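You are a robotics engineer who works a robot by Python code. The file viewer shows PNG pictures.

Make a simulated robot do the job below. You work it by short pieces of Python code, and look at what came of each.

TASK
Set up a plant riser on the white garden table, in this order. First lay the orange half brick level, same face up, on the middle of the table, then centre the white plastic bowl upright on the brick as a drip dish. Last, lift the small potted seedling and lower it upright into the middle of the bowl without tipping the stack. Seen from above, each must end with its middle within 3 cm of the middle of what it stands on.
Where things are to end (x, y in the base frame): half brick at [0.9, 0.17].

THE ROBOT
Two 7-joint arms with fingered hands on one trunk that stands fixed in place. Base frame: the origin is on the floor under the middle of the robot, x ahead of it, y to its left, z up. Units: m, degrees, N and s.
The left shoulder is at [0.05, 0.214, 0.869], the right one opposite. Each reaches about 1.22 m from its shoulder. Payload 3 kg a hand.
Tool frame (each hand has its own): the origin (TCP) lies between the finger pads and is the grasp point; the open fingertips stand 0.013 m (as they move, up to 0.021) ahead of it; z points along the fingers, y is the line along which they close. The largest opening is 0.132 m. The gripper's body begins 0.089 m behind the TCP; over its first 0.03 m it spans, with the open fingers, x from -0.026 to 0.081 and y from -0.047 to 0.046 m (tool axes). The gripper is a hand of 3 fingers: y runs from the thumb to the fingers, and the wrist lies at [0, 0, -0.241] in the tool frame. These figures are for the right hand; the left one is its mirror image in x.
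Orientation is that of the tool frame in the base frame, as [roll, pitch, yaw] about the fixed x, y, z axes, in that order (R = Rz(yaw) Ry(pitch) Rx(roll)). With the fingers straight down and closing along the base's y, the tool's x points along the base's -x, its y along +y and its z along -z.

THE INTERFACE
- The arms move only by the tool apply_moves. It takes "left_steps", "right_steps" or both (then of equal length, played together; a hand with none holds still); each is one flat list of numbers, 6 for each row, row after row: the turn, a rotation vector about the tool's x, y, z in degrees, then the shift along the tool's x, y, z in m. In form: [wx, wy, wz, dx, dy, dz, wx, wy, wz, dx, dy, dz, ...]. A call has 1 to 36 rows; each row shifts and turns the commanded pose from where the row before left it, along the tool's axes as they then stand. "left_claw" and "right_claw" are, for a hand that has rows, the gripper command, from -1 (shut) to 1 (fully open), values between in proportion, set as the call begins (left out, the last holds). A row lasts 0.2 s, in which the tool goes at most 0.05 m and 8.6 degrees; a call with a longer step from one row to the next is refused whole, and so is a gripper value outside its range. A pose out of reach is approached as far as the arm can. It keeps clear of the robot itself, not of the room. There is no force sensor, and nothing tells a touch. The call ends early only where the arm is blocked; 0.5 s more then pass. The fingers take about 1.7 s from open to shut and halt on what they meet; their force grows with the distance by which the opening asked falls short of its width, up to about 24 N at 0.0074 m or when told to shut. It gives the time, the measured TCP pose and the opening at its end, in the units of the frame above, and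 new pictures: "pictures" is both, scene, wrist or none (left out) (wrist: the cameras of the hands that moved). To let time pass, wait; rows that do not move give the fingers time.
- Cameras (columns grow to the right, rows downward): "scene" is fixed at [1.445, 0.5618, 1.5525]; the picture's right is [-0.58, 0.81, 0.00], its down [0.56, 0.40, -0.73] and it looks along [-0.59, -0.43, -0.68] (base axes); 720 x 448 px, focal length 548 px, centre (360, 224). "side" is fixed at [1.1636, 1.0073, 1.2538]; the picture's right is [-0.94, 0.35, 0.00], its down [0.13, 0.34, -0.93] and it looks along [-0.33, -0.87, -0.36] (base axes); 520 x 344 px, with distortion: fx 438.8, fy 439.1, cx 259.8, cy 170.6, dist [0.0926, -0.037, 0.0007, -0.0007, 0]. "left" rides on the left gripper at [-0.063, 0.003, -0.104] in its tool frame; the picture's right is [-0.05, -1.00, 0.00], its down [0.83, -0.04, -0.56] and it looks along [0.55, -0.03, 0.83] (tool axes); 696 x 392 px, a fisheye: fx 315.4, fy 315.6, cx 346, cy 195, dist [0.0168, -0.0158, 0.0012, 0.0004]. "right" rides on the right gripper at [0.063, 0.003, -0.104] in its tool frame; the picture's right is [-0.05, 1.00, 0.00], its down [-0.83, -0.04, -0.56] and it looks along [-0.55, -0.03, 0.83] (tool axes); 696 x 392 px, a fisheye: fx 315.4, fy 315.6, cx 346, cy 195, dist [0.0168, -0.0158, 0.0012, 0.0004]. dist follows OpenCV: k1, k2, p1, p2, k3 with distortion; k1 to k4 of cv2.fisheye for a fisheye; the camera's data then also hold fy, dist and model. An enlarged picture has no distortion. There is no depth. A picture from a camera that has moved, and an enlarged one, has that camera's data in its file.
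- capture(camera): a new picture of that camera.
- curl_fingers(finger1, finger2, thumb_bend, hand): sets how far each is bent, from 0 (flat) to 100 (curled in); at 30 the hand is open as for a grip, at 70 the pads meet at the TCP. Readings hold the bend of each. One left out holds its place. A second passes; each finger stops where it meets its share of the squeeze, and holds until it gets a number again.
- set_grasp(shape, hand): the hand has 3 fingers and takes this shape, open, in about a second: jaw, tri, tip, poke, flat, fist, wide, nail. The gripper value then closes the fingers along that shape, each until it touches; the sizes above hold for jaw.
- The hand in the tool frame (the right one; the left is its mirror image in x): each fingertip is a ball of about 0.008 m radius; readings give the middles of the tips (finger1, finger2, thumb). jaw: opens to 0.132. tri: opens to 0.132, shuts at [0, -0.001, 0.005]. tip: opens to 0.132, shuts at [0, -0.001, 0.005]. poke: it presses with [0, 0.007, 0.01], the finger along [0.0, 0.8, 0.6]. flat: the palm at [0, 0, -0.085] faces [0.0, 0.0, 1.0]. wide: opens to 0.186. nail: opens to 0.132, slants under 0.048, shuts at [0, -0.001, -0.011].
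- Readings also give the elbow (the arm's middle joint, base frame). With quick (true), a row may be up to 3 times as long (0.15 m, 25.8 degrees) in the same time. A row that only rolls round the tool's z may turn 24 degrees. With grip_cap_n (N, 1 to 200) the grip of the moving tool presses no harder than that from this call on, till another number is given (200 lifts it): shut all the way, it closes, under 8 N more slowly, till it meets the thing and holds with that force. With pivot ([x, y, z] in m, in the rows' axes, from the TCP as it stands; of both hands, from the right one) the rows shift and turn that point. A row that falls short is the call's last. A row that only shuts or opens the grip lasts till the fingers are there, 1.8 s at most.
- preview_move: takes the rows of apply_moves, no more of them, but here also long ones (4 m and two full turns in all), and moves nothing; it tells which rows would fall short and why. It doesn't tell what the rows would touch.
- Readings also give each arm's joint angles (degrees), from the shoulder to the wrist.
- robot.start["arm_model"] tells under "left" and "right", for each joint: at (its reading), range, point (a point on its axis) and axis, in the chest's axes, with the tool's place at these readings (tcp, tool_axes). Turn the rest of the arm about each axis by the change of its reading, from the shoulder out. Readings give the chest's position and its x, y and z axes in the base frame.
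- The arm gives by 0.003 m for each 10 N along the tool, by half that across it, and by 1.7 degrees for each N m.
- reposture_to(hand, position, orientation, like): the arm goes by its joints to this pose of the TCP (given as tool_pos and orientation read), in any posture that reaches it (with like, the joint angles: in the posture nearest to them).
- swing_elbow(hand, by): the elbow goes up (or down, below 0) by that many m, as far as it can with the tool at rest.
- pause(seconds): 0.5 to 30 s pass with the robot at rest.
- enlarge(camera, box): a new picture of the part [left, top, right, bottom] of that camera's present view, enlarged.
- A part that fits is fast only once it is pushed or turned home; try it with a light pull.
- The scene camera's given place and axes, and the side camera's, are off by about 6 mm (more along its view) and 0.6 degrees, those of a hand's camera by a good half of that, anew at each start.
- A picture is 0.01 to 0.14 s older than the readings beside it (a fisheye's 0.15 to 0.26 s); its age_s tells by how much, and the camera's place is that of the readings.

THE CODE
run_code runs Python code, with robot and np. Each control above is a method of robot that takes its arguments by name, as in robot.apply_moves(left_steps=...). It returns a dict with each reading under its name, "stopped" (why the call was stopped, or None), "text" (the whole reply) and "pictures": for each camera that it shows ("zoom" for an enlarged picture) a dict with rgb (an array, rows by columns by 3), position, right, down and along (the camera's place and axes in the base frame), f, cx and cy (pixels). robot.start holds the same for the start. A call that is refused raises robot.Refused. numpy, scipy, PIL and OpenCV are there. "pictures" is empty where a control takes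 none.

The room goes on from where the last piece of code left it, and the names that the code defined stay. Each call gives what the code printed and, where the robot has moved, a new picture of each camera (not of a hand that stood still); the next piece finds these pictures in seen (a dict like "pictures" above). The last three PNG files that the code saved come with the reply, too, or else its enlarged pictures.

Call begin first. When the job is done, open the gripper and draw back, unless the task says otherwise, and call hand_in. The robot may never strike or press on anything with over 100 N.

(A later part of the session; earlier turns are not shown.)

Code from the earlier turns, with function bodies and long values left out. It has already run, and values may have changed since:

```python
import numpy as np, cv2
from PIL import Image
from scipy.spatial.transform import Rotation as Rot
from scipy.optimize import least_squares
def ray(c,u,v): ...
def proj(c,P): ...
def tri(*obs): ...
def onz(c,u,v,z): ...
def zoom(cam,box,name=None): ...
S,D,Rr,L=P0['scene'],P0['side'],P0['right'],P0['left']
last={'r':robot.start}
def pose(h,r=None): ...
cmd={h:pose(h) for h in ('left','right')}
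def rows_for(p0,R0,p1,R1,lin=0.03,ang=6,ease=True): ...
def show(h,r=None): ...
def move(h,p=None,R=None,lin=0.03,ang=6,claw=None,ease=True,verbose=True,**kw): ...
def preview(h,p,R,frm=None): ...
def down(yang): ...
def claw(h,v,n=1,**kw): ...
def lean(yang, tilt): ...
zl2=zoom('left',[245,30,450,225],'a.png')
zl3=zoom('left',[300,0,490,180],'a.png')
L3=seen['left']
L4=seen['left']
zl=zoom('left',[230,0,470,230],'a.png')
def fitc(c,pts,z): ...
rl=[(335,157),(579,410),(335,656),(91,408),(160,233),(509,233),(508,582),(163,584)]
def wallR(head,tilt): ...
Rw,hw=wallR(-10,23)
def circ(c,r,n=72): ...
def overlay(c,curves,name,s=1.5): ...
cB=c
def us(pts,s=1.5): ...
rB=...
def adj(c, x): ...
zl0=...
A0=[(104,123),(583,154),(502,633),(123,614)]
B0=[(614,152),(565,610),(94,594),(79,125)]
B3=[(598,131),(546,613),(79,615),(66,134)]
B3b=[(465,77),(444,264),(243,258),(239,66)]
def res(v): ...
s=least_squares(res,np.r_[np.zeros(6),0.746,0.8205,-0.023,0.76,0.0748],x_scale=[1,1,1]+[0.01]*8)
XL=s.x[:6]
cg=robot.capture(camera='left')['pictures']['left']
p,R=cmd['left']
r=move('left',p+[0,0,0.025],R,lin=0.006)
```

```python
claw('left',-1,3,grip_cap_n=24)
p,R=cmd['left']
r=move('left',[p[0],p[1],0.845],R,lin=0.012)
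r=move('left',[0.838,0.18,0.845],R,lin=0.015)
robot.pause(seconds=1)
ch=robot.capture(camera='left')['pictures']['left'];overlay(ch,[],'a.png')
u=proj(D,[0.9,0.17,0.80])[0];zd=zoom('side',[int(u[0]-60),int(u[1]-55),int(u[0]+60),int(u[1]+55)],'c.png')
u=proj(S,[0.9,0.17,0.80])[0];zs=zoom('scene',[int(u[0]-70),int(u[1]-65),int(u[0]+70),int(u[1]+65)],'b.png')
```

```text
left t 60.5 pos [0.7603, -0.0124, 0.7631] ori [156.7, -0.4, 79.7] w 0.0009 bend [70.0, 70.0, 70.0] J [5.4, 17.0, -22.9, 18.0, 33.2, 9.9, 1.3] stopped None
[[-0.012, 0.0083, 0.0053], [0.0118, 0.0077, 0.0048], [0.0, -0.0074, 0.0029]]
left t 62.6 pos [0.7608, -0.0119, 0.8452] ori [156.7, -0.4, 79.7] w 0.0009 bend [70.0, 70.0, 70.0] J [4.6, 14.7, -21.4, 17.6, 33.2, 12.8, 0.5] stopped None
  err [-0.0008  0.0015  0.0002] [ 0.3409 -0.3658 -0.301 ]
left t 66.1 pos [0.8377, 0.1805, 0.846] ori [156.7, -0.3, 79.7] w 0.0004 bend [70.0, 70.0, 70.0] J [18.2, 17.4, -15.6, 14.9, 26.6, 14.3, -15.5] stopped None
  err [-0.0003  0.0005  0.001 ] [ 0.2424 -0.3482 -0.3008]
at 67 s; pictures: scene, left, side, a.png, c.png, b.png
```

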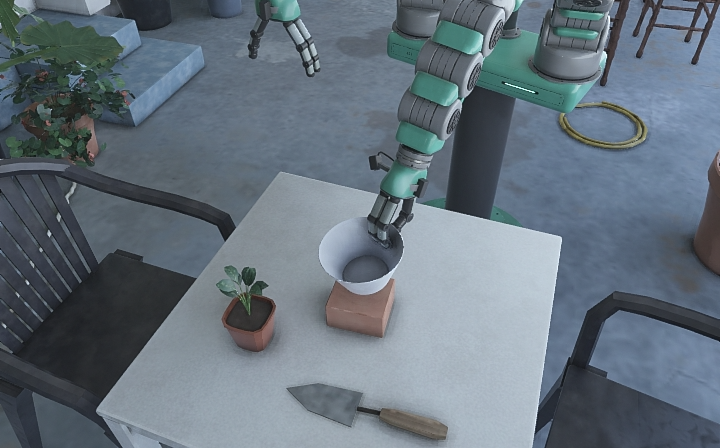

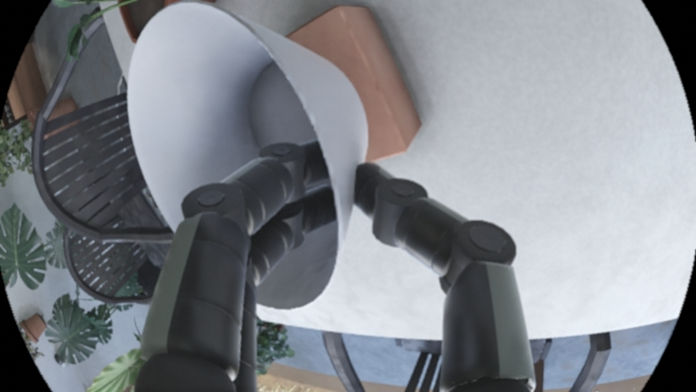

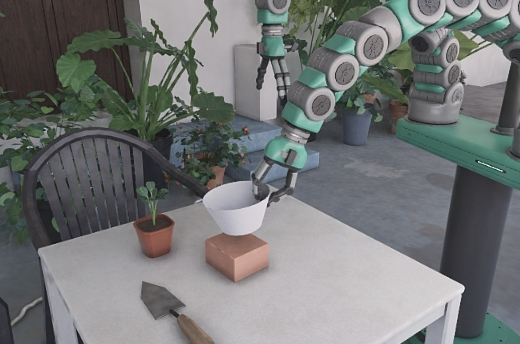

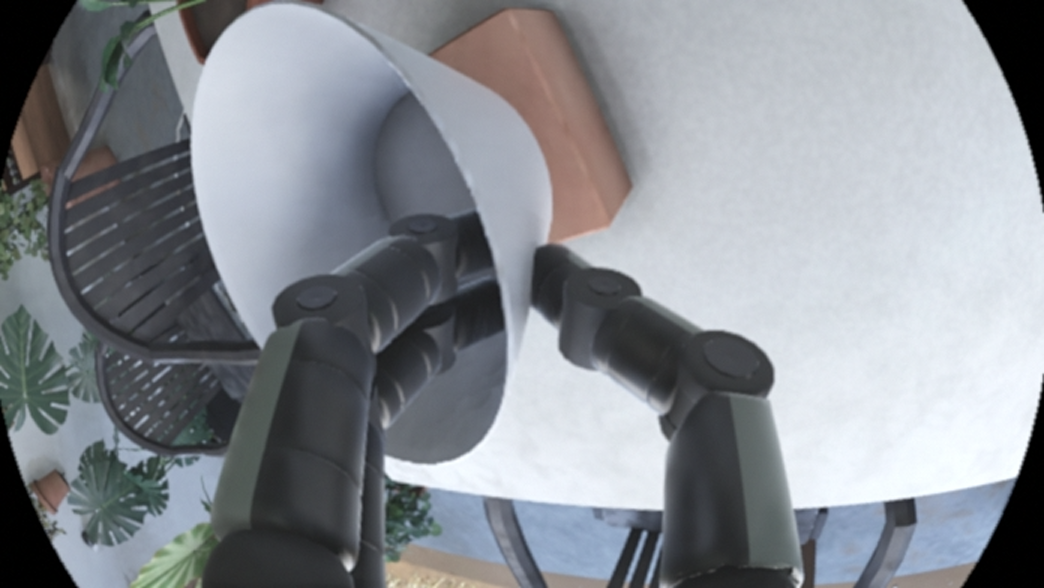

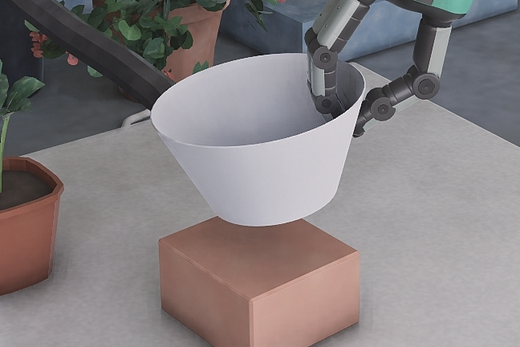

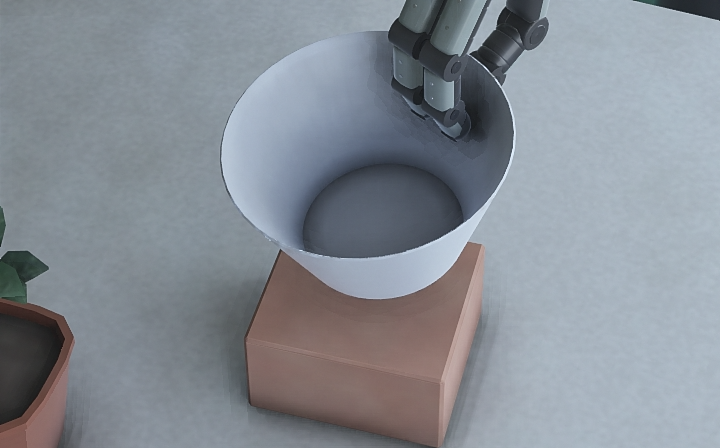

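```python
def fitrim(obs,c0,r=0.0745):
    def f(v):
        n=np.array([v[3],v[4],1.]);n/=np.linalg.norm(n);o=[]
        for c,pts in obs:
            for q in pts:
                a,d=ray(c,*q);t=((v[:3]-a)@n)/(d@n);P=a+t*d
                rad=(P-v[:3]);e=np.linalg.norm(rad)-r;tg=np.cross(n,rad/np.linalg.norm(rad))
                m=np.cross(d,tg);m/=np.linalg.norm(m)
                o.append(e*abs(m@rad)/np.linalg.norm(rad))
        return np.array(o)*1000
    s=least_squares(f,np.r_[c0,0.1,0],x_scale=[.01,.01,.01,.1,.1]);n=np.array([s.x[3],s.x[4],1.]);n/=np.linalg.norm(n)
    return s.x[:3],n,np.degrees(np.arccos(n[2])),np.abs(s.fun).max()
ph=us([(192,130),(205,60),(240,14),(285,1),(340,19),(400,72),(440,135),(480,215),(502,290),(507,370),(490,430),(432,463),(215,258)])
ps=[(221,155),(250,83),(310,43),(370,31),(500,85),(514,135),(498,190),(440,239),(340,258),(270,240),(235,200)]
pd=[(151,115),(190,75),(250,57),(300,53),(364,80),(330,120),(280,139),(215,146),(170,137)]
o1=fitrim([(adj(ch,XL),ph)],[0.9,0.17,0.86]);o2=fitrim([(zs,ps),(zd,pd)],[0.9,0.17,0.86]);o3=fitrim([(adj(ch,XL),ph),(zs,ps),(zd,pd)],[0.9,0.17,0.86])
for o in (o1,o2,o3):print(o, 'base',o[0]-0.077*o[1])
cs=[tri((zs,247,337),(zd,160,238)),tri((zs,443,380),(zd,252,298)),tri((zs,484,245),(zd,358,251))];print(cs,(cs[0][0]+cs[2][0])/2)
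Q=np.array([onz(adj(L4,XL),*q,0.746) for q in [(421,66),(412,193),(274,187),(277,59)]]);print(Q.mean(0))
```

```text
(array([0.9   , 0.1702, 0.8633]), array([ 0.1365, -0.0453,  0.9896]), np.float64(8.271024426344683), np.float64(0.3964148753039104)) base [0.8895 0.1736 0.7871]
(array([0.8992, 0.1707, 0.8629]), array([ 0.1439, -0.0457,  0.9885]), np.float64(8.684733139986054), np.float64(3.1904243259616125)) base [0.8881 0.1742 0.7868]
(array([0.8996, 0.1707, 0.8632]), array([ 0.1389, -0.0429,  0.9894]), np.float64(8.356770322885037), np.float64(2.8779162010667485)) base [0.8889 0.174  0.787 ]
[(array([0.9669, 0.1405, 0.7489]), [0.002, 0.002]), (array([0.9299, 0.2422, 0.7504]), [0.0018, 0.0018]), (array([0.84  , 0.2088, 0.7501]), [0.0028, 0.0028])] [0.9034 0.1746 0.7495]
[0.901  0.1698 0.746 ]
at 67 s; pictures: none, as the robot has not moved
```

```python
def level_target(h,cen,n,target):
    p,R=pose(h);pc,Rc=cmd[h]
    ax=np.cross(n,[0,0,1.]);Q=Rot.from_rotvec(ax/np.linalg.norm(ax)*np.arcsin(np.linalg.norm(ax))).as_matrix()
    return np.array(target)+Q@(p-cen)+(pc-p)*0, Q@Rc
pt,Rt=level_target('left',o3[0],o3[1],[0.901,0.171,0.8235])
print(pt,preview('left',pt,Rt))
move('left',pt+[0,0,0.035],Rt,lin=0.008,ang=2)
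move('left',pt+[0,0,0.010],Rt,lin=0.006)
ch=robot.capture(camera='left')['pictures']['left'];overlay(adj(ch,XL),[circ([0.901,0.171,0.8335],0.0745)],'a.png')
zd=zoom('side',[180,185,300,290],'c.png');zs=zoom('scene',[295,220,435,345],'b.png')
```

```text
[0.8421 0.1799 0.7975] every row is in reach
left fingertips at the last pose, as now bent (base frame): [[0.848, 0.168, 0.798], [0.853, 0.191, 0.798], [0.836, 0.182, 0.791]]
left t 69.0 pos [0.8413, 0.181, 0.832] ori [148.6, 0.6, 79.4] w 0.0004 bend [71.0, 70.0, 70.0] J [10.4, 16.6, -9.7, 19.1, 36.4, 8.1, -31.9] stopped None
  err [-0.0008  0.0011 -0.0005] [ 0.4136 -0.185  -0.5231]
left t 70.7 pos [0.8424, 0.1808, 0.8076] ori [148.4, 0.6, 79.5] w 0.0004 bend [71.0, 70.0, 70.0] J [9.1, 17.3, -8.7, 19.3, 36.8, 7.1, -33.9] stopped None
  err [0.0003 0.0009 0.0001] [ 0.3781 -0.3814 -0.4202]
at 71 s; pictures: scene, left, side, a.png, c.png, b.png
```

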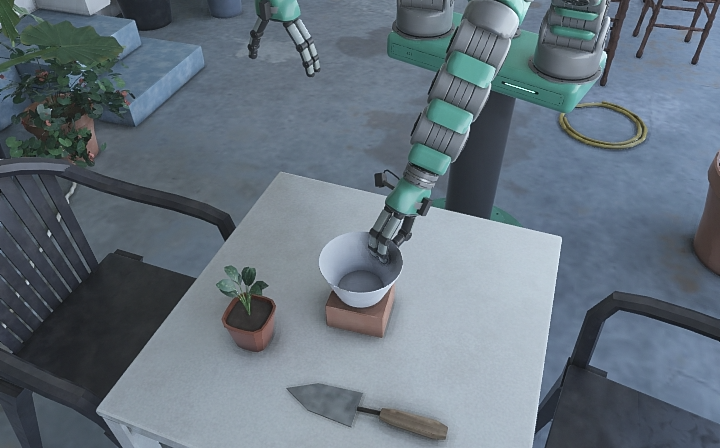

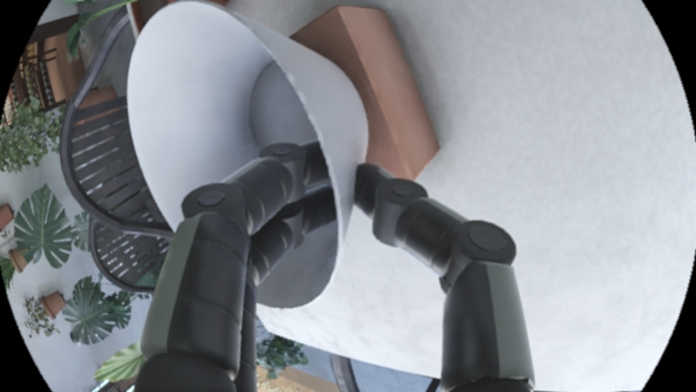

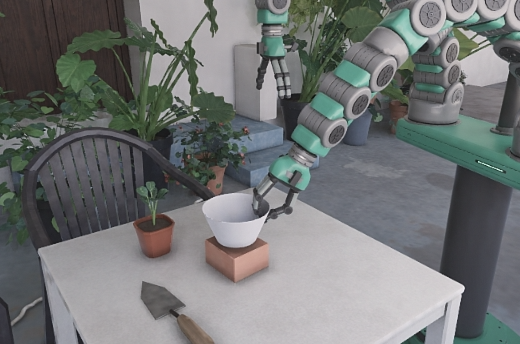

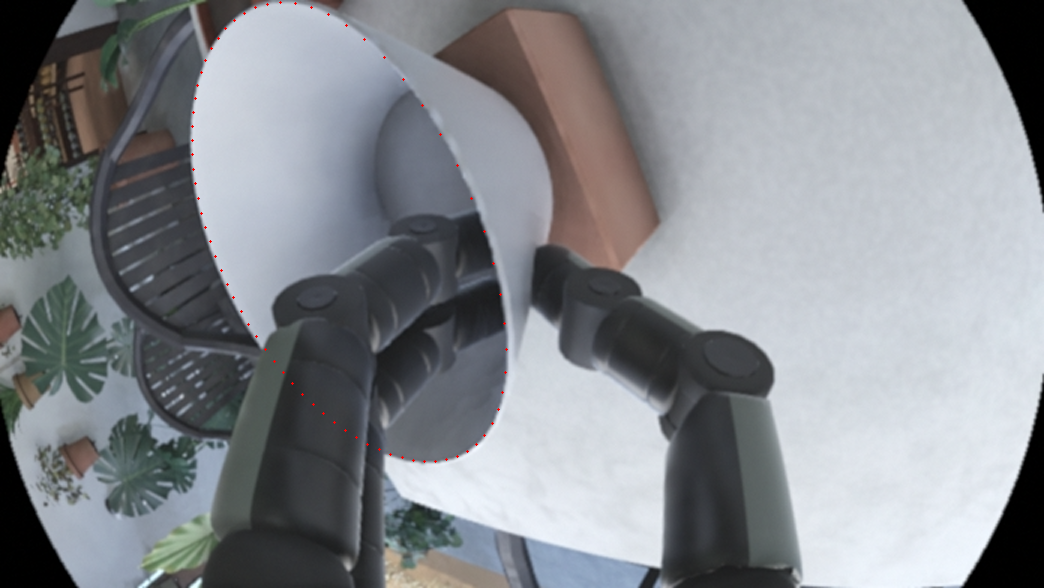

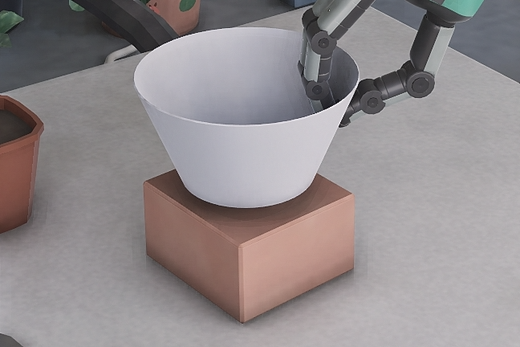

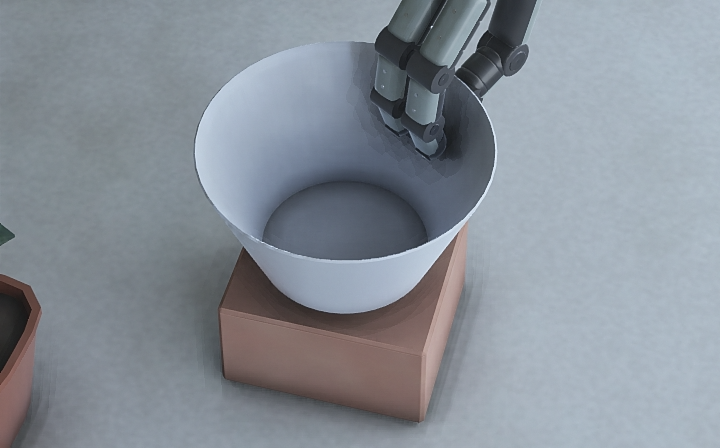

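```python
move('left',pt+[0,0,0.002],Rt,lin=0.003)
zd=zoom('side',[200,215,280,275],'a.png')
move('left',pt+[0,0,-0.002],Rt,lin=0.002)
zd=zoom('side',[200,215,280,275],'b.png')
ch=robot.capture(camera='left')['pictures']['left'];overlay(adj(ch,XL),[circ([0.901,0.171,0.8235],0.0745)],'c.png')
```

```text
left t 72.0 pos [0.8411, 0.1812, 0.7997] ori [148.5, 0.7, 79.5] w 0.0004 bend [71.0, 70.0, 70.0] J [8.7, 17.6, -8.3, 19.4, 37.0, 6.8, -34.6] stopped None
  err [-0.001   0.0013  0.0002] [ 0.2975 -0.2651 -0.4214]
left t 73.0 pos [0.8411, 0.1801, 0.7964] ori [148.6, 0.7, 79.5] w 0.0008 bend [71.0, 70.0, 70.0] J [8.3, 17.6, -8.0, 19.5, 37.1, 6.6, -35.1] stopped None
  err [-0.001   0.0002  0.0009] [ 0.3154 -0.1667 -0.423 ]
at 73 s; pictures: scene, left, side, a.png, b.png, c.png
```

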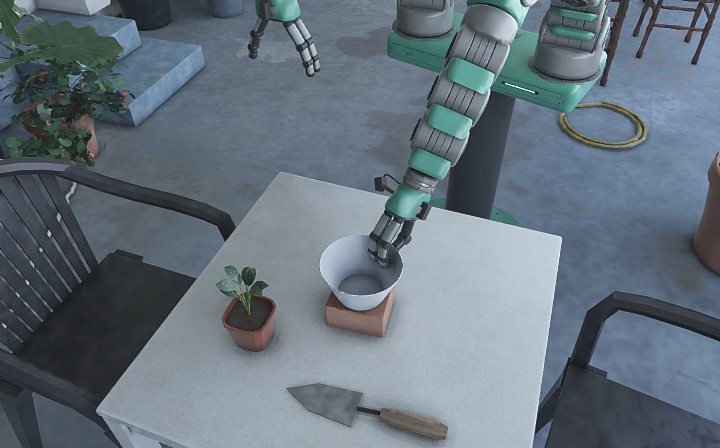

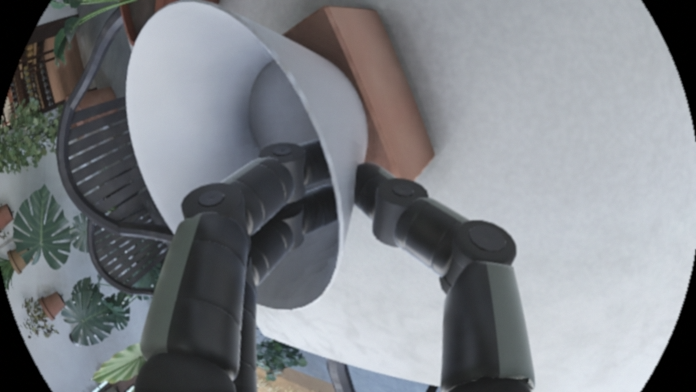

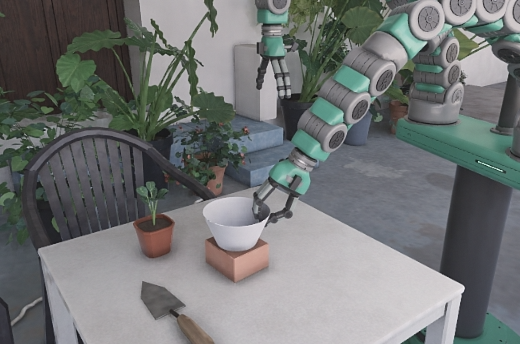

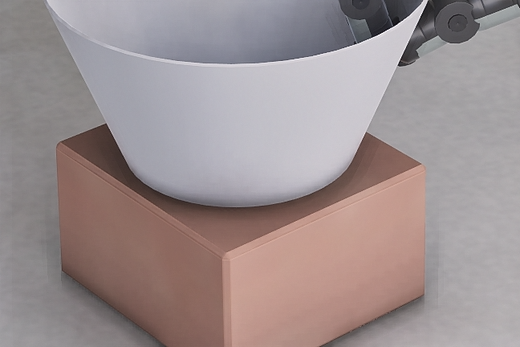

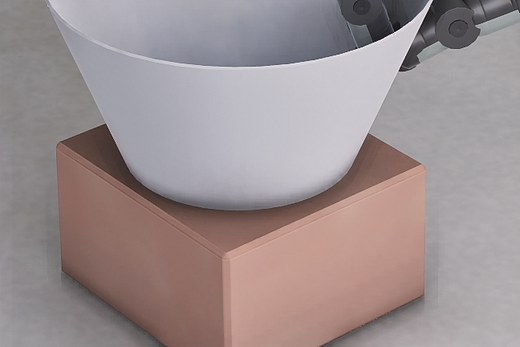

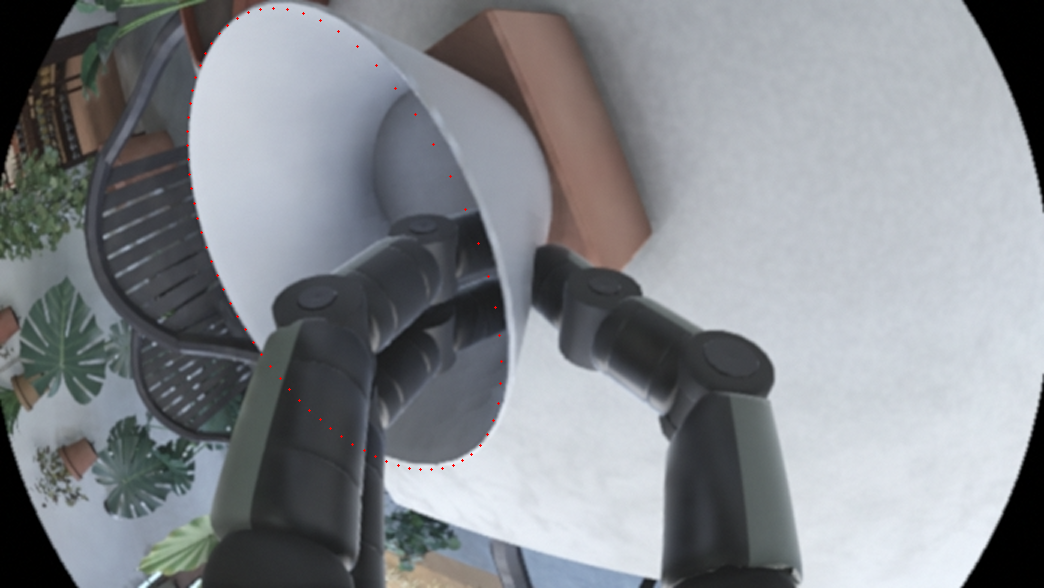

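```python
claw('left',-0.85,3)
claw('left',-0.3,4)
p,R=cmd['left']
move('left',p-0.07*Rw[:,2],R,lin=0.01)
move('left',[0.80,0.19,0.93],R,lin=0.02)
zd=zoom('side',[180,185,300,290],'c.png');zs=zoom('scene',[295,220,435,345],'b.png')
```

```text
left t 74.7 pos [0.8413, 0.1805, 0.7974] ori [148.6, 0.6, 79.5] w 0.0099 bend [67.0, 67.0, 67.0] J [8.3, 17.7, -8.0, 19.5, 37.1, 6.6, -35.1] stopped None
[[-0.0125, 0.0131, 0.0053], [0.0123, 0.0134, 0.0051], [-0.0003, -0.0131, 0.0043]]
left t 76.2 pos [0.8413, 0.1805, 0.7974] ori [148.6, 0.6, 79.5] w 0.0462 bend [56.0, 56.0, 56.0] J [8.3, 17.7, -8.0, 19.5, 37.1, 6.6, -35.1] stopped None
[[-0.0124, 0.0309, 0.005], [0.0116, 0.0303, 0.0052], [0.0008, -0.0322, 0.0042]]
left t 78.4 pos [0.8134, 0.185, 0.8596] ori [148.6, 0.7, 79.5] w 0.0462 bend [56.0, 56.0, 56.0] J [7.6, 14.6, -7.3, 21.1, 36.6, 7.7, -35.2] stopped None
  err [-0.0018  0.0004 -0.0003] [ 0.3154 -0.1667 -0.423 ]
left t 79.9 pos [0.7993, 0.1902, 0.9294] ori [148.3, 0.6, 79.5] w 0.0462 bend [56.0, 56.0, 56.0] J [11.3, 12.2, -10.1, 20.8, 38.6, 10.5, -33.2] stopped None
  err [-0.0007  0.0002 -0.0006] [ 0.3602 -0.4798 -0.4188]
at 80 s; pictures: scene, left, side, c.png, b.png
```

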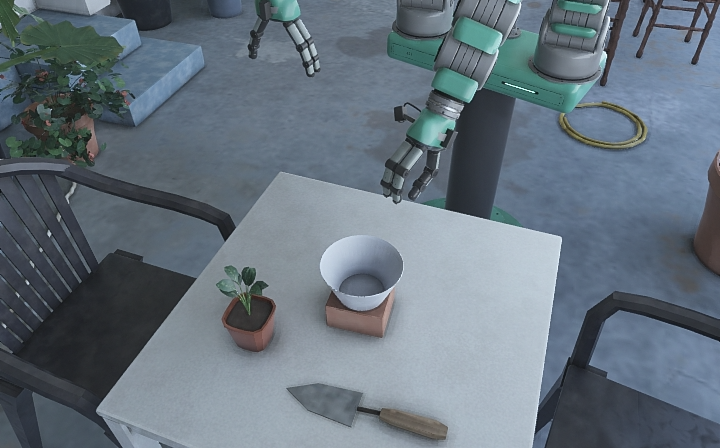

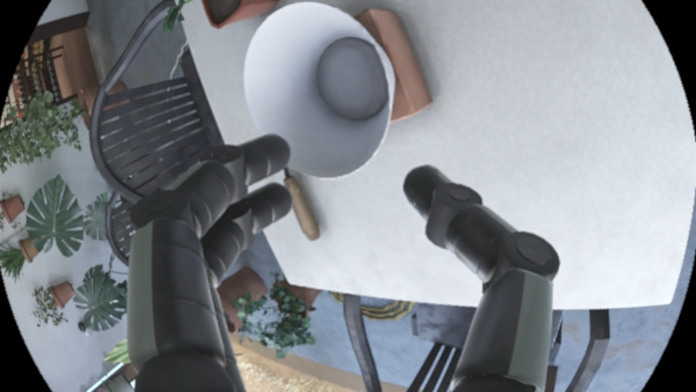

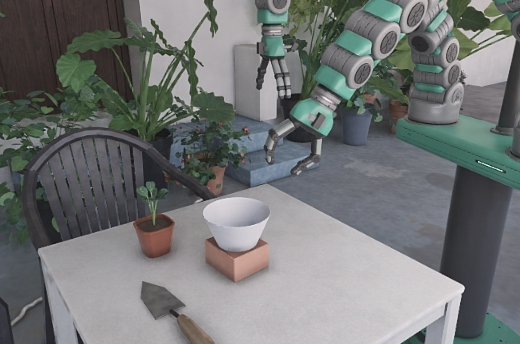

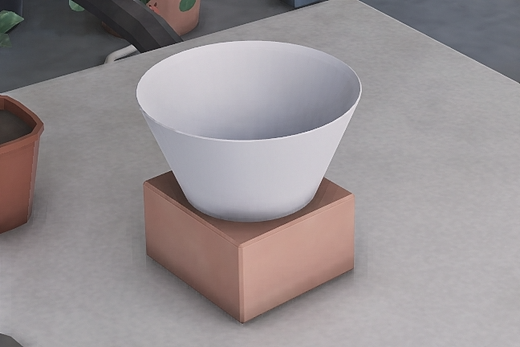

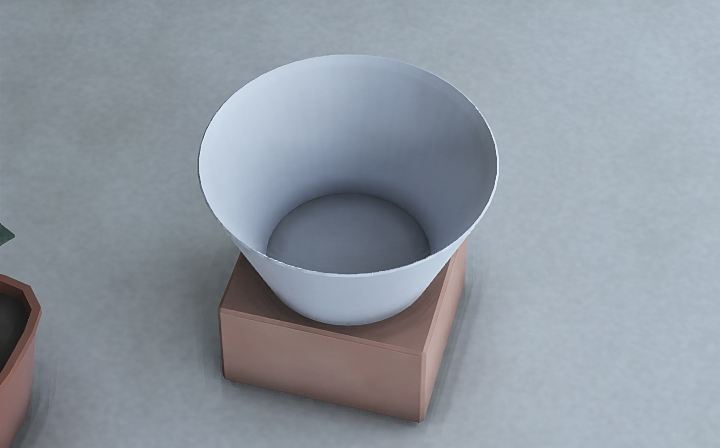

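```python
ps=[(198,165),(225,100),(290,61),(352,54),(420,66),(470,100),(498,165),(480,218),(420,261),(345,273),(270,259),(218,218)]
pd=[(136,92),(170,58),(250,41),(320,52),(361,88),(330,123),(250,140),(175,130)]
o2=fitrim([(zs,ps),(zd,pd)],[0.9,0.17,0.82]);print(o2)
zs_b,zd_b=zs,zd
zps=zoom('scene',[195,255,305,360],'a.png');zpd=zoom('side',[105,175,205,265],'b.png')
for tl in (25,30,35,40,45,50,60):
    print(tl,preview('left',[1.065,0.043,0.755],lean(80,tl)).split('\n')[0][:150])
```

```text
(array([0.8988, 0.1719, 0.8229]), array([ 0.0116, -0.005 ,  0.9999]), np.float64(0.7228861474840511), np.float64(4.132484040076019))
25 left hand would fall short: row 1 (row 1: the arm can't take that pose from this posture; short by 0.105 m and 26.0 degrees; no clear posture reaches 
30 left hand would fall short: row 1 (row 1: the arm can't take that pose from this posture; short by 0.086 m and 21.0 degrees; no clear posture reaches 
35 left hand would fall short: row 1 (row 1: the arm can't take that pose from this posture; short by 0.065 m and 16.0 degrees; no clear posture reaches 
40 left hand would fall short: row 1 (row 1: the arm can't take that pose from this posture; short by 0.041 m and 10.0 degrees; no clear posture reaches 
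45 left hand would fall short: row 1 (row 1: the arm can't take that pose from this posture; short by 0.019 m and 5.0 degrees; no clear posture reaches t
50 every row is in reach
60 every row is in reach
at 80 s; pictures: scene, side, a.png, b.png
```

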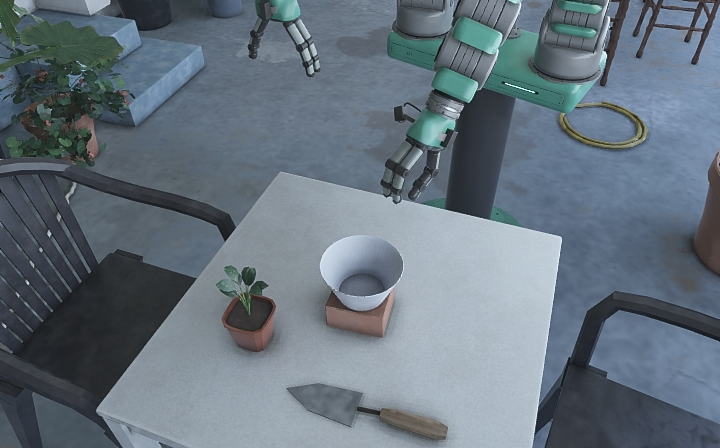

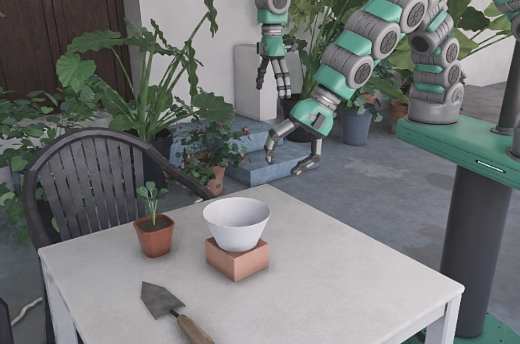

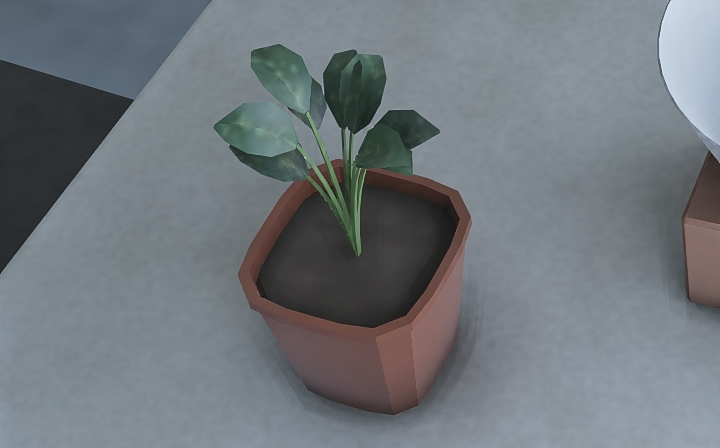

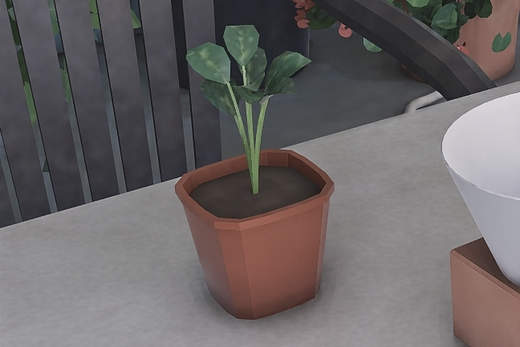

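```python
for a,b in [((377,331),(213,218)),((412,318),(240,222)),((471,220),(328,195)),((459,191),(334,183)),((251,303),(175,186)),((238,274),(181,176))]:
    print('rim',tri((zps,*a),(zpd,*b)))
for a,b in [((394,414),(236,318)),((417,404),(253,320))]:
    print('base',tri((zps,*a),(zpd,*b)))
print('stem',tri((zps,358,254),(zpd,255,193)))
for a,b in [((251,50),(226,26)),((214,126),(187,52)),((439,131),(311,62))]:
    print('leaf',tri((zps,*a),(zpd,*b)))
print([onz(zpd,*q,0.688) for q in [(315,297),(253,320),(236,318),(208,290)]])
print([onz(zps,*q,0.688) for q in [(307,390),(394,414),(417,404),(455,340)]])
```

```text
rim (array([1.0961, 0.0843, 0.7657]), [0.0022, 0.0022])
rim (array([1.0815, 0.0896, 0.7628]), [0.0021, 0.0021])
rim (array([1.0278, 0.0738, 0.7617]), [0.0008, 0.0008])
rim (array([1.0207, 0.0601, 0.7627]), [0.0018, 0.0018])
rim (array([1.1135, 0.0299, 0.7625]), [0.0011, 0.0011])
rim (array([1.1075, 0.0152, 0.762 ]), [0.0024, 0.0024])
base (array([1.0885, 0.0735, 0.6889]), [0.0017, 0.0017])
base (array([1.0787, 0.0776, 0.6879]), [0.0019, 0.0019])
stem (array([1.0672, 0.0444, 0.7565]), [0.0016, 0.0016])
leaf (array([1.0685, 0.0036, 0.8548]), [0.0046, 0.0046])
leaf (array([1.0958, 0.0093, 0.8418]), [0.002, 0.002])
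leaf (array([1.0398, 0.0847, 0.8504]), [0.0075, 0.0075])
[array([1.0404, 0.0666, 0.688 ]), array([1.0805, 0.0797, 0.688 ]), array([1.0899, 0.0737, 0.688 ]), array([1.1021, 0.0344, 0.688 ])]
[array([1.0995, 0.0328, 0.688 ]), array([1.0863, 0.0721, 0.688 ]), array([1.0767, 0.0767, 0.688 ]), array([1.0422, 0.0674, 0.688 ])]
at 80 s; pictures: none, as the robot has not moved
```

```python
ct={'position':np.array([-0.063,0.003,-0.104]),'right':None}
p,R=pose('left');c=adj(seen['left'] if 'left' in seen else robot.capture(camera='left')['pictures']['left'],XL)
ct=dict(c);ct['position']=R.T@(c['position']-p)
for k in('right','down','along'):ct[k]=R.T@c[k]
def onx(c,u,v,x):
    o,d=ray(c,u,v);return o+d*(x-o[0])/d[0]
for w,f,t in [(0.065,[(199,155),(141,211)],[(478,198),(545,257)]),(0.106,[(167,159),(130,217)],[(517,200),(557,264)]),(0.132,[(153,160),(132,214)],[(532,200),(541,257)]),(0.0,[(281,151),(209,198)],[(406,189),(488,238)])]:
    print(w,[onx(ct,*q,-0.0225)[1:] for q in f],[onx(ct,*q,-0.011)[1:] for q in t])
for tl in (45,48,50,52,55,60):
    print(tl,preview('right',[1.072,0.045,0.750],lean(107,tl)).split('\n')[0][:110],'|',preview('right',[0.91,0.173,0.812],lean(107,tl)).split('\n')[0][:110])
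```

```text
0.065 [array([ 0.0491, -0.016 ]), array([ 0.0538, -0.0476])] [array([-0.0468, -0.0186]), array([-0.0594, -0.0486])]
0.106 [array([ 0.0604, -0.0188]), array([ 0.0559, -0.0504])] [array([-0.0632, -0.0189]), array([-0.0624, -0.0518])]
0.132 [array([ 0.0659, -0.0195]), array([ 0.056 , -0.0491])] [array([-0.0704, -0.0185]), array([-0.0578, -0.0485])]
0.0 [array([ 0.0212, -0.0124]), array([ 0.0359, -0.0403])] [array([-0.0211, -0.0147]), array([-0.0426, -0.0397])]
45 right hand would fall short: row 1 (row 1: the arm can't take that pose from this posture; short by 0.074 m an | right hand would fall short: row 1 (row 1: the arm would meet the other arm; short by 0.08 m and 8.0 degrees; 
48 right hand would fall short: row 1 (row 1: the arm can't take that pose from this posture; short by 0.057 m an | right hand would fall short: row 1 (row 1: the arm would meet the other arm; short by 0.072 m and 7.0 degrees;
50 right hand would fall short: row 1 (row 1: the arm can't take that pose from this posture; short by 0.046 m an | right hand would fall short: row 1 (row 1: the arm would meet the other arm; short by 0.083 m and 9.0 degrees;
52 right hand would fall short: row 1 (row 1: the arm can't take that pose from this posture; short by 0.035 m an | every row is in reach
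55 right hand would fall short: row 1 (row 1: the arm can't take that pose from this posture; short by 0.022 m an | every row is in reach
60 right hand would fall short: row 1 (row 1: joint 2 at its end (1 is at the shoulder); short by 0.006 m and 1.0 | every row is in reach
at 80 s; pictures: scene, side
```

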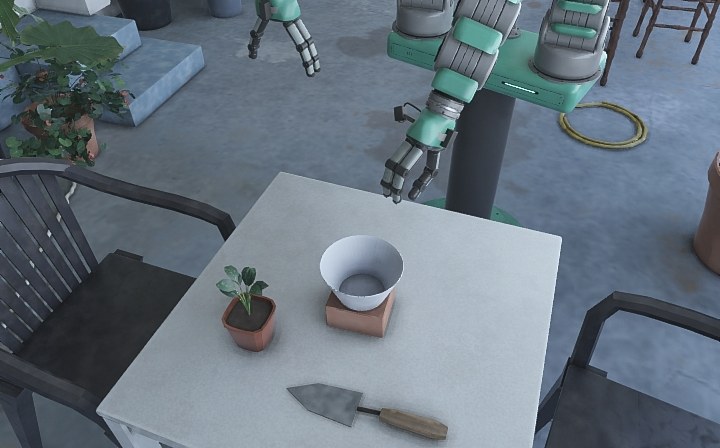

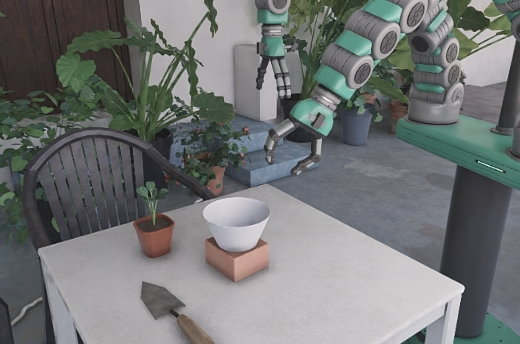

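```python
def fingers(w):
    ws=[0.0,0.065,0.106,0.132]
    fd=np.interp(w,ws,[0.0212,0.0485,0.0612,0.067]);fm=np.interp(w,ws,[0.0359,0.0545,0.057,0.056])
    td=np.interp(w,ws,[0.0211,0.047,0.063,0.070]);tm=np.interp(w,ws,[0.0426,0.0594,0.0624,0.058])
    out=[]
    for x,sg,d,m in ((0.012,1,fd,fm),(-0.012,1,fd,fm),(0,-1,td,tm)):
        J=np.array([[x,sg*(w/2+0.008),0.005],[x,sg*d,-0.018],[x,sg*m,-0.049],[x,sg*0.032,-0.092]]);rad=[0.008,0.0095,0.0105,0.012]
        P=np.concatenate([np.c_[np.linspace(J[i],J[i+1],12),np.linspace(rad[i],rad[i+1],12)] for i in range(3)]);out.append(P)
    return out
def clear_bowl(P):
    r=np.hypot(P[:,0],P[:,1]);a=np.array([0.0735,0]);b=np.array([0.043,-0.072]);q=np.c_[r,P[:,2]]
    t=np.clip((q-a)@(b-a)/((b-a)@(b-a)),0,1);return (np.linalg.norm(q-a-t[:,None]*(b-a),axis=1)-P[:,3]).min()
for tl in (30,40,50,63):
  R=lean(90,tl)
  for dep in (0.001,0.004):   # upper fingertip centre below pot rim; pot rim taken 2 mm above the bowl rim
    row=[]
    for s0 in (0,0.006,0.012,0.018):
        up=(R@[-0.012,0,0.005])[2];p=np.array([s0-0.005*np.sin(np.radians(tl)),0,0.002-dep-up])
        row.append([round(1000*min(clear_bowl(np.c_[F[:,:3]@R.T+p,F[:,3]]) for F in fingers(w)),1) for w in (0.078,0.088)])
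    print(tl,dep,[[float(x) for x in y] for y in row],'palm upper edge s,z (s0=0):',(R@[-0.026,0,-0.089]+p-[0.018,0,0.002])[[0,2]])
```

```text
30 0.001 [[9.3, 6.6], [11.1, 7.3], [12.1, 7.5], [9.5, 5.5]] palm upper edge s,z (s0=0): [-0.0245  0.0874]
30 0.004 [[8.1, 5.4], [10.0, 6.2], [10.9, 6.3], [8.3, 4.3]] palm upper edge s,z (s0=0): [-0.0245  0.0844]
40 0.001 [[6.0, 3.6], [8.2, 5.6], [9.8, 6.1], [10.0, 5.5]] palm upper edge s,z (s0=0): [-0.0405  0.08  ]
40 0.004 [[4.5, 2.5], [6.9, 4.4], [8.6, 4.9], [8.9, 4.3]] palm upper edge s,z (s0=0): [-0.0405  0.077 ]
50 0.001 [[0.9, -0.4], [3.4, 2.1], [5.7, 4.3], [7.7, 4.1]] palm upper edge s,z (s0=0): [-0.0553  0.0701]
50 0.004 [[-1.1, -2.2], [1.5, 0.4], [3.9, 2.8], [6.1, 2.9]] palm upper edge s,z (s0=0): [-0.0553  0.0671]
63 0.001 [[-8.7, -9.1], [-6.7, -7.1], [-4.5, -4.9], [-1.7, -2.2]] palm upper edge s,z (s0=0): [-0.072   0.0541]
63 0.004 [[-10.0, -10.2], [-9.2, -9.4], [-6.1, -6.5], [-2.9, -3.4]] palm upper edge s,z (s0=0): [-0.072   0.0511]
at 80 s; pictures: none, as the robot has not moved
```

```python
Ro=lean(80,48)
print(preview('left',[1.03,0.05,0.95],Ro))
move('left',[0.86,0.15,0.98],Ro,lin=0.025,ang=7,claw=1,grip_cap_n=200)
move('left',[1.03,0.05,0.95],Ro,lin=0.025)
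c1=robot.capture(camera='left')['pictures']['left']
u=proj(c1,[1.065,0.043,0.80])[0];print(u)
zt1=zoom('left',[int(u[0]-85),int(u[1]-85),int(u[0]+85),int(u[1]+85)],'a.png')
```

```text
every row is in reach
left fingertips at the last pose, as now bent (base frame): [[1.045, 0.077, 0.956], [1.029, 0.08, 0.938], [1.025, 0.017, 0.948]]
left t 83.4 pos [0.858, 0.1496, 0.9792] ori [179.9, 48.4, 169.5] w 0.1316 bend [30.0, 30.0, 29.0] J [4.8, 12.1, -7.2, 21.9, 64.9, 4.6, 30.1] stopped None
  err [-0.002  -0.0004 -0.0008] [-0.0056 -0.4055 -0.4255]
left t 85.8 pos [1.0271, 0.0484, 0.9507] ori [179.8, 48.1, 169.3] w 0.1316 bend [30.0, 30.0, 29.0] J [8.7, 25.9, -12.2, 1.6, -0.4, 15.6, 97.1] stopped None
  err [-0.0029 -0.0016  0.0007] [ 0.1136 -0.1224 -0.5513]
[340.1169 189.9431]
at 86 s; pictures: scene, left, side, a.png
```

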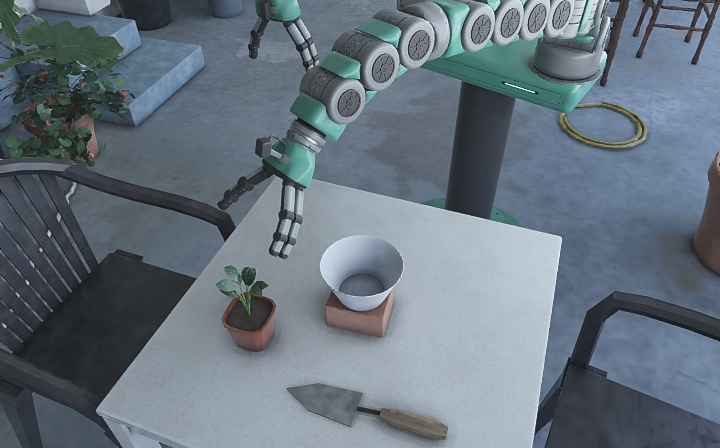

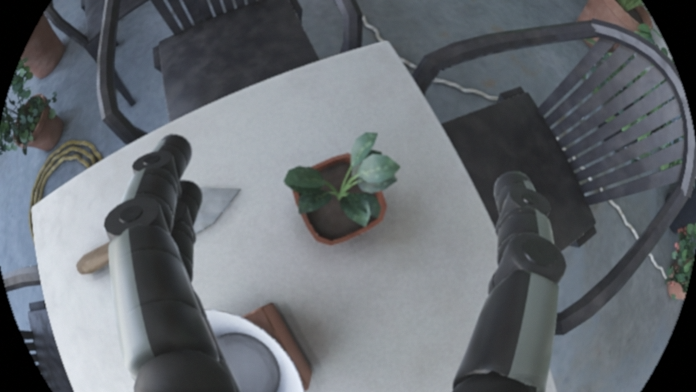

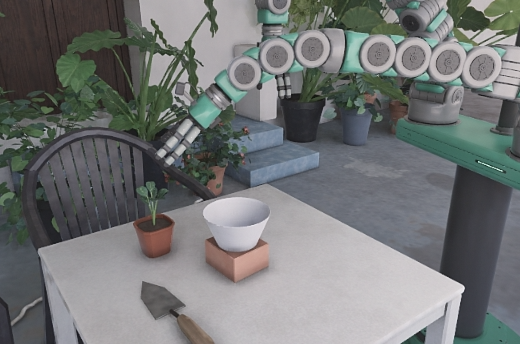

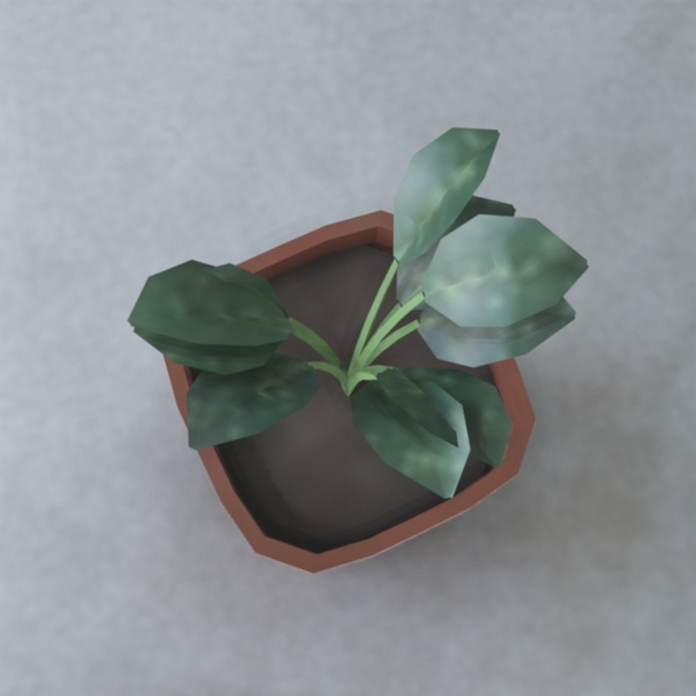

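```python
zt=adj(zt1,XL)
for a,b,c in [((314,572),(459,191),(334,183)),((256,551),(471,220),(328,195)),((381,210),(251,303),(175,186))]:
    print(tri((zt,*a),(zps,*b),(zpd,*c)))
V=np.array([onz(zt,*q,0.761) for q in [(256,551),(314,572),(519,473),(535,417),(381,210),(430,535),(205,460),(310,233)]]);print(V)
print('yaw',np.degrees(np.arctan2(*(V[1]-V[2])[[1,0]])))
print('stem',onz(zt,348,394,0.755))
pc=onz(zt,348,394,0.755);h=np.array([np.cos(np.radians(17)),np.sin(np.radians(17)),0]);l=np.array([-h[1],h[0],0])
for q in [(452,497),(500,464),(190,449),(129,320),(499,130),(588,262)]:
    print(q)
    for z in (0.82,0.83,0.84,0.85,0.86):
        P=onz(zt,*q,z);print('  ',z,np.round([(P-pc)@h,(P-pc)@l],4),np.round(proj(zps,P)[0]),np.round(proj(zpd,P)[0]))
```

```text
(array([1.0209, 0.0588, 0.762 ]), [0.0013, 0.0024, 0.0015])
(array([1.0281, 0.0725, 0.7611]), [0.0016, 0.0016, 0.0005])
(array([1.1136, 0.0278, 0.7614]), [0.0015, 0.0019, 0.001])
[[ 1.0294  0.0716  0.761 ]
 [ 1.0221  0.058   0.761 ]
 [ 1.039   0.0028  0.761 ]
 [ 1.0528 -0.004   0.761 ]
 [ 1.1148  0.0266  0.761 ]
 [ 1.0268  0.0279  0.761 ]
 [ 1.0542  0.0814  0.761 ]
 [ 1.1111  0.0464  0.761 ]]
yaw 107.02277172988026
stem [1.0673 0.0426 0.755 ]
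(452, 497)
   0.82 [-0.0422 -0.0028] [373.  83.] [309.  77.]
   0.83 [-0.0431 -0.0013] [374.  66.] [310.  63.]
   0.84 [-0.0441  0.0001] [375.  49.] [311.  49.]
   0.85 [-0.045   0.0016] [376.  32.] [313.  34.]
   0.86 [-0.0459  0.0031] [377.  14.] [314.  19.]
(500, 464)
   0.82 [-0.0404 -0.0149] [345.  79.] [297.  72.]
   0.83 [-0.0414 -0.0129] [347.  62.] [299.  58.]
   0.84 [-0.0424 -0.011 ] [349.  46.] [301.  44.]
   0.85 [-0.0434 -0.009 ] [351.  28.] [302.  29.]
   0.86 [-0.0444 -0.007 ] [353.  11.] [304.  15.]
(190, 449)
   0.82 [-0.01    0.0415] [436. 166.] [294. 116.]
   0.83 [-0.0122  0.0412] [435. 146.] [295.  99.]
   0.84 [-0.0144  0.0409] [434. 126.] [297.  82.]
   0.85 [-0.0166  0.0406] [432. 105.] [299.  66.]
   0.86 [-0.0188  0.0404] [431.  84.] [301.  49.]
(129, 320)
   0.82 [0.0209 0.0419] [403. 224.] [245. 130.]
   0.83 [0.0174 0.0416] [403. 202.] [249. 113.]
   0.84 [0.014  0.0413] [403. 179.] [253.  95.]
   0.85 [0.0105 0.041 ] [403. 155.] [257.  78.]
   0.86 [0.0071 0.0407] [403. 132.] [260.  60.]
(499, 130)
   0.82 [ 0.0264 -0.0491] [191. 177.] [173.  81.]
   0.83 [ 0.0228 -0.0457] [199. 156.] [180.  67.]
   0.84 [ 0.0191 -0.0424] [206. 135.] [186.  52.]
   0.85 [ 0.0154 -0.0391] [214. 114.] [192.  37.]
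   0.86 [ 0.0118 -0.0357] [221.  93.] [198.  22.]
(588, 262)
   0.82 [-0.0093 -0.0524] [228. 111.] [225.  65.]
   0.83 [-0.0115 -0.0489] [234.  93.] [230.  51.]
   0.84 [-0.0138 -0.0455] [240.  75.] [234.  38.]
   0.85 [-0.016 -0.042] [246.  56.] [238.  24.]
   0.86 [-0.0182 -0.0385] [252.  38.] [242.  10.]
at 86 s; pictures: none, as the robot has not moved
```

```python
def polymask(c,polys,dil):
    m=np.zeros(c['rgb'].shape[:2],np.uint8)
    for p in polys: cv2.fillPoly(m,[np.array(p,np.int32)],1)
    return cv2.dilate(m,cv2.getStructuringElement(cv2.MORPH_ELLIPSE,(2*dil+1,2*dil+1)))
mt=polymask(zt,[[(129,320),(148,275),(192,260),(235,265),(265,280),(290,320),(275,352),(255,372),(205,372),(165,355)],[(190,449),(187,398),(205,372),(275,355),(318,368),(310,402),(250,435)],[(350,395),(385,367),(440,368),(492,383),(511,425),(500,464),(470,458),(452,497),(390,468),(355,425)],[(395,260),(394,195),(412,158),(452,127),(499,130),(488,175),(470,197),(515,208),(537,218),(588,262),(565,298),(576,315),(520,355),(480,366),(440,360),(398,305)],[(345,395),(290,325),(300,315),(350,360),(395,260),(425,330),(375,380)]],4)
ms=polymask(zps,[[(251,50),(280,44),(302,57),(322,88),(325,70),(335,53),(382,55),(386,85),(370,125),(388,110),(415,110),(439,131),(412,150),(412,175),(365,170),(361,255),(345,230),(308,180),(265,177),(214,126),(245,102),(275,102),(252,72)]],8)
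md=polymask(zpd,[[(187,52),(205,42),(222,45),(226,26),(252,25),(259,45),(267,62),(290,50),(311,62),(292,78),(294,90),(268,98),(258,193),(251,193),(237,118),(215,108),(201,85),(188,67)]],4)
g=np.mgrid[-0.06:0.06:0.002,-0.06:0.06:0.002,0.765:0.87:0.002].reshape(3,-1).T
W=np.array([1.0675,0.0428,0])+g[:,:1]*h+g[:,1:2]*l+g[:,2:]*[0,0,1]
ok=np.ones(len(W),bool)
for c,m in((zt,mt),(zps,ms),(zpd,md)):
    q=np.round(proj(c,W)).astype(int);i=(q[:,0]>=0)&(q[:,0]<m.shape[1])&(q[:,1]>=0)&(q[:,1]<m.shape[0]);o=np.zeros(len(W),bool);o[i]=m[q[i,1],q[i,0]]>0;ok&=o
leaf=g[ok]-[0,0,0.7615];print(len(leaf),leaf.min(0),leaf.max(0))
from scipy.spatial import cKDTree
def clear_leaf(Lf,tl,s0,dep,ws=(0.078,0.095)):
    R=lean(90,tl);up=(R@[-0.012,0,0.005])[2];p=np.array([s0-0.005*np.sin(np.radians(tl)),0,-dep-up])
    T=(Lf-p)@R
    d=np.maximum(np.abs(T-[0,0,-0.15])-[0.026,0.047,0.063],0);dp=np.linalg.norm(d,axis=1).min()
    kd=cKDTree(T);df=min((kd.query(F[:,:3])[0]-F[:,3]).min() for w in ws for F in fingers(w))
    return round(float(dp*1000),1),round(float(df*1000),1)
for nm,Lf in(('near',leaf),('flip',leaf*[-1,-1,1])):
    for tl in (35,40,45,48,52,65):
        print(nm,tl,[clear_leaf(Lf,tl,s0,0.002) for s0 in(-0.005,0,0.005,0.01)])
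```

```text
21472 [-0.044  -0.058   0.0035] [0.026  0.042  0.1075]
near 35 [(1.8, -2.4), (0.0, -5.4), (0.0, -7.1), (0.0, -9.2)]
near 40 [(4.5, -0.3), (1.0, -3.4), (0.0, -5.6), (0.0, -7.2)]
near 45 [(7.8, 1.8), (3.0, -1.3), (0.0, -3.6), (0.0, -5.1)]
near 48 [(12.0, 3.2), (7.0, 0.1), (2.0, -2.2), (0.0, -4.1)]
near 52 [(17.9, 4.9), (13.1, 2.0), (8.4, -0.4), (4.5, -2.2)]
near 65 [(37.4, 9.6), (32.4, 8.0), (27.4, 6.1), (22.4, 4.4)]
flip 35 [(14.5, 4.9), (9.5, 1.0), (4.5, -3.0), (0.0, -6.4)]
flip 40 [(21.7, 6.2), (17.2, 2.3), (12.2, -1.5), (7.2, -4.9)]
flip 45 [(26.7, 7.3), (22.0, 3.6), (17.4, -0.1), (13.0, -3.4)]
flip 48 [(30.3, 7.9), (25.4, 4.3), (20.5, 0.8), (15.6, -2.4)]
flip 52 [(35.5, 8.5), (30.5, 5.2), (25.5, 1.9), (20.5, -1.2)]
flip 65 [(53.2, 10.0), (48.4, 7.2), (43.7, 4.8), (39.0, 2.4)]
at 86 s; pictures: none, as the robot has not moved
```

```python
move('left',[0.80,0.36,1.05],lean(80,25),lin=0.03)
def chain(h,poses):
    p0,R0=cmd[h];rows=[]
    for p,R in poses:
        p=np.array(p,float);rows+=list(np.r_[np.degrees(Rot.from_matrix(R0.T@R).as_rotvec()),R0.T@(p-p0)]);p0,R0=p,R
    return robot.preview_move(**{h+'_steps':[float(x) for x in rows]})['text'].split('\n')[0][:260]
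pot=np.array([1.0675,0.0428,0.7615])
for tl in (62,65,68):
    R1=lean(107,tl)
    for H in (90,105,120):
        print(tl,H,chain('right',[([0.90,-0.06,0.92],R1),(pot+[0,0,-0.011]-0.11*R1[:,2],R1),(pot+[0,0,-0.011],R1),(pot+[0,0,0.03],R1),([0.9,-0.05,0.79],R1),([0.77,-0.04,0.79],lean(H+90,tl)),([0.77,-0.04,0.75],lean(H+90,tl))]))
```

```text
left t 89.4 pos [0.7997, 0.3612, 1.0521] ori [179.7, 25.6, 169.6] w 0.1316 bend [30.0, 30.0, 29.0] J [26.7, 13.3, -7.5, 12.7, 24.0, 21.9, 59.5] stopped None
  err [-0.0003  0.0012  0.0021] [ 0.1607 -0.6385 -0.2718]
62 90 every row is in reach
62 105 every row is in reach
62 120 right hand would fall short: row 6, 7 (row 6: joint 6 at its end (1 is at the shoulder); short by 0.02 m and 17.0 degrees; no clear posture reaches the last pose from here; it does with the tool turned by [4.0, -6.0, -13.0] degrees about the base axes)
65 90 every row is in reach
65 105 every row is in reach
65 120 right hand would fall short: row 6, 7 (row 6: the arm can't take that pose from this posture; short by 0.022 m and 18.0 degrees; no clear posture reaches the last pose from here; it does with the tool turned by [3.0, -5.0, -14.0] degrees about the base axes)
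68 90 every row is in reach
68 105 every row is in reach
68 120 right hand would fall short: row 6, 7 (row 6: the arm can't take that pose from this posture; short by 0.023 m and 19.0 degrees; no clear posture reaches the last pose from here; it does with the tool turned by [3.0, -5.0, -14.0] degrees about the base axes)
at 89 s; pictures: scene, left, side
```

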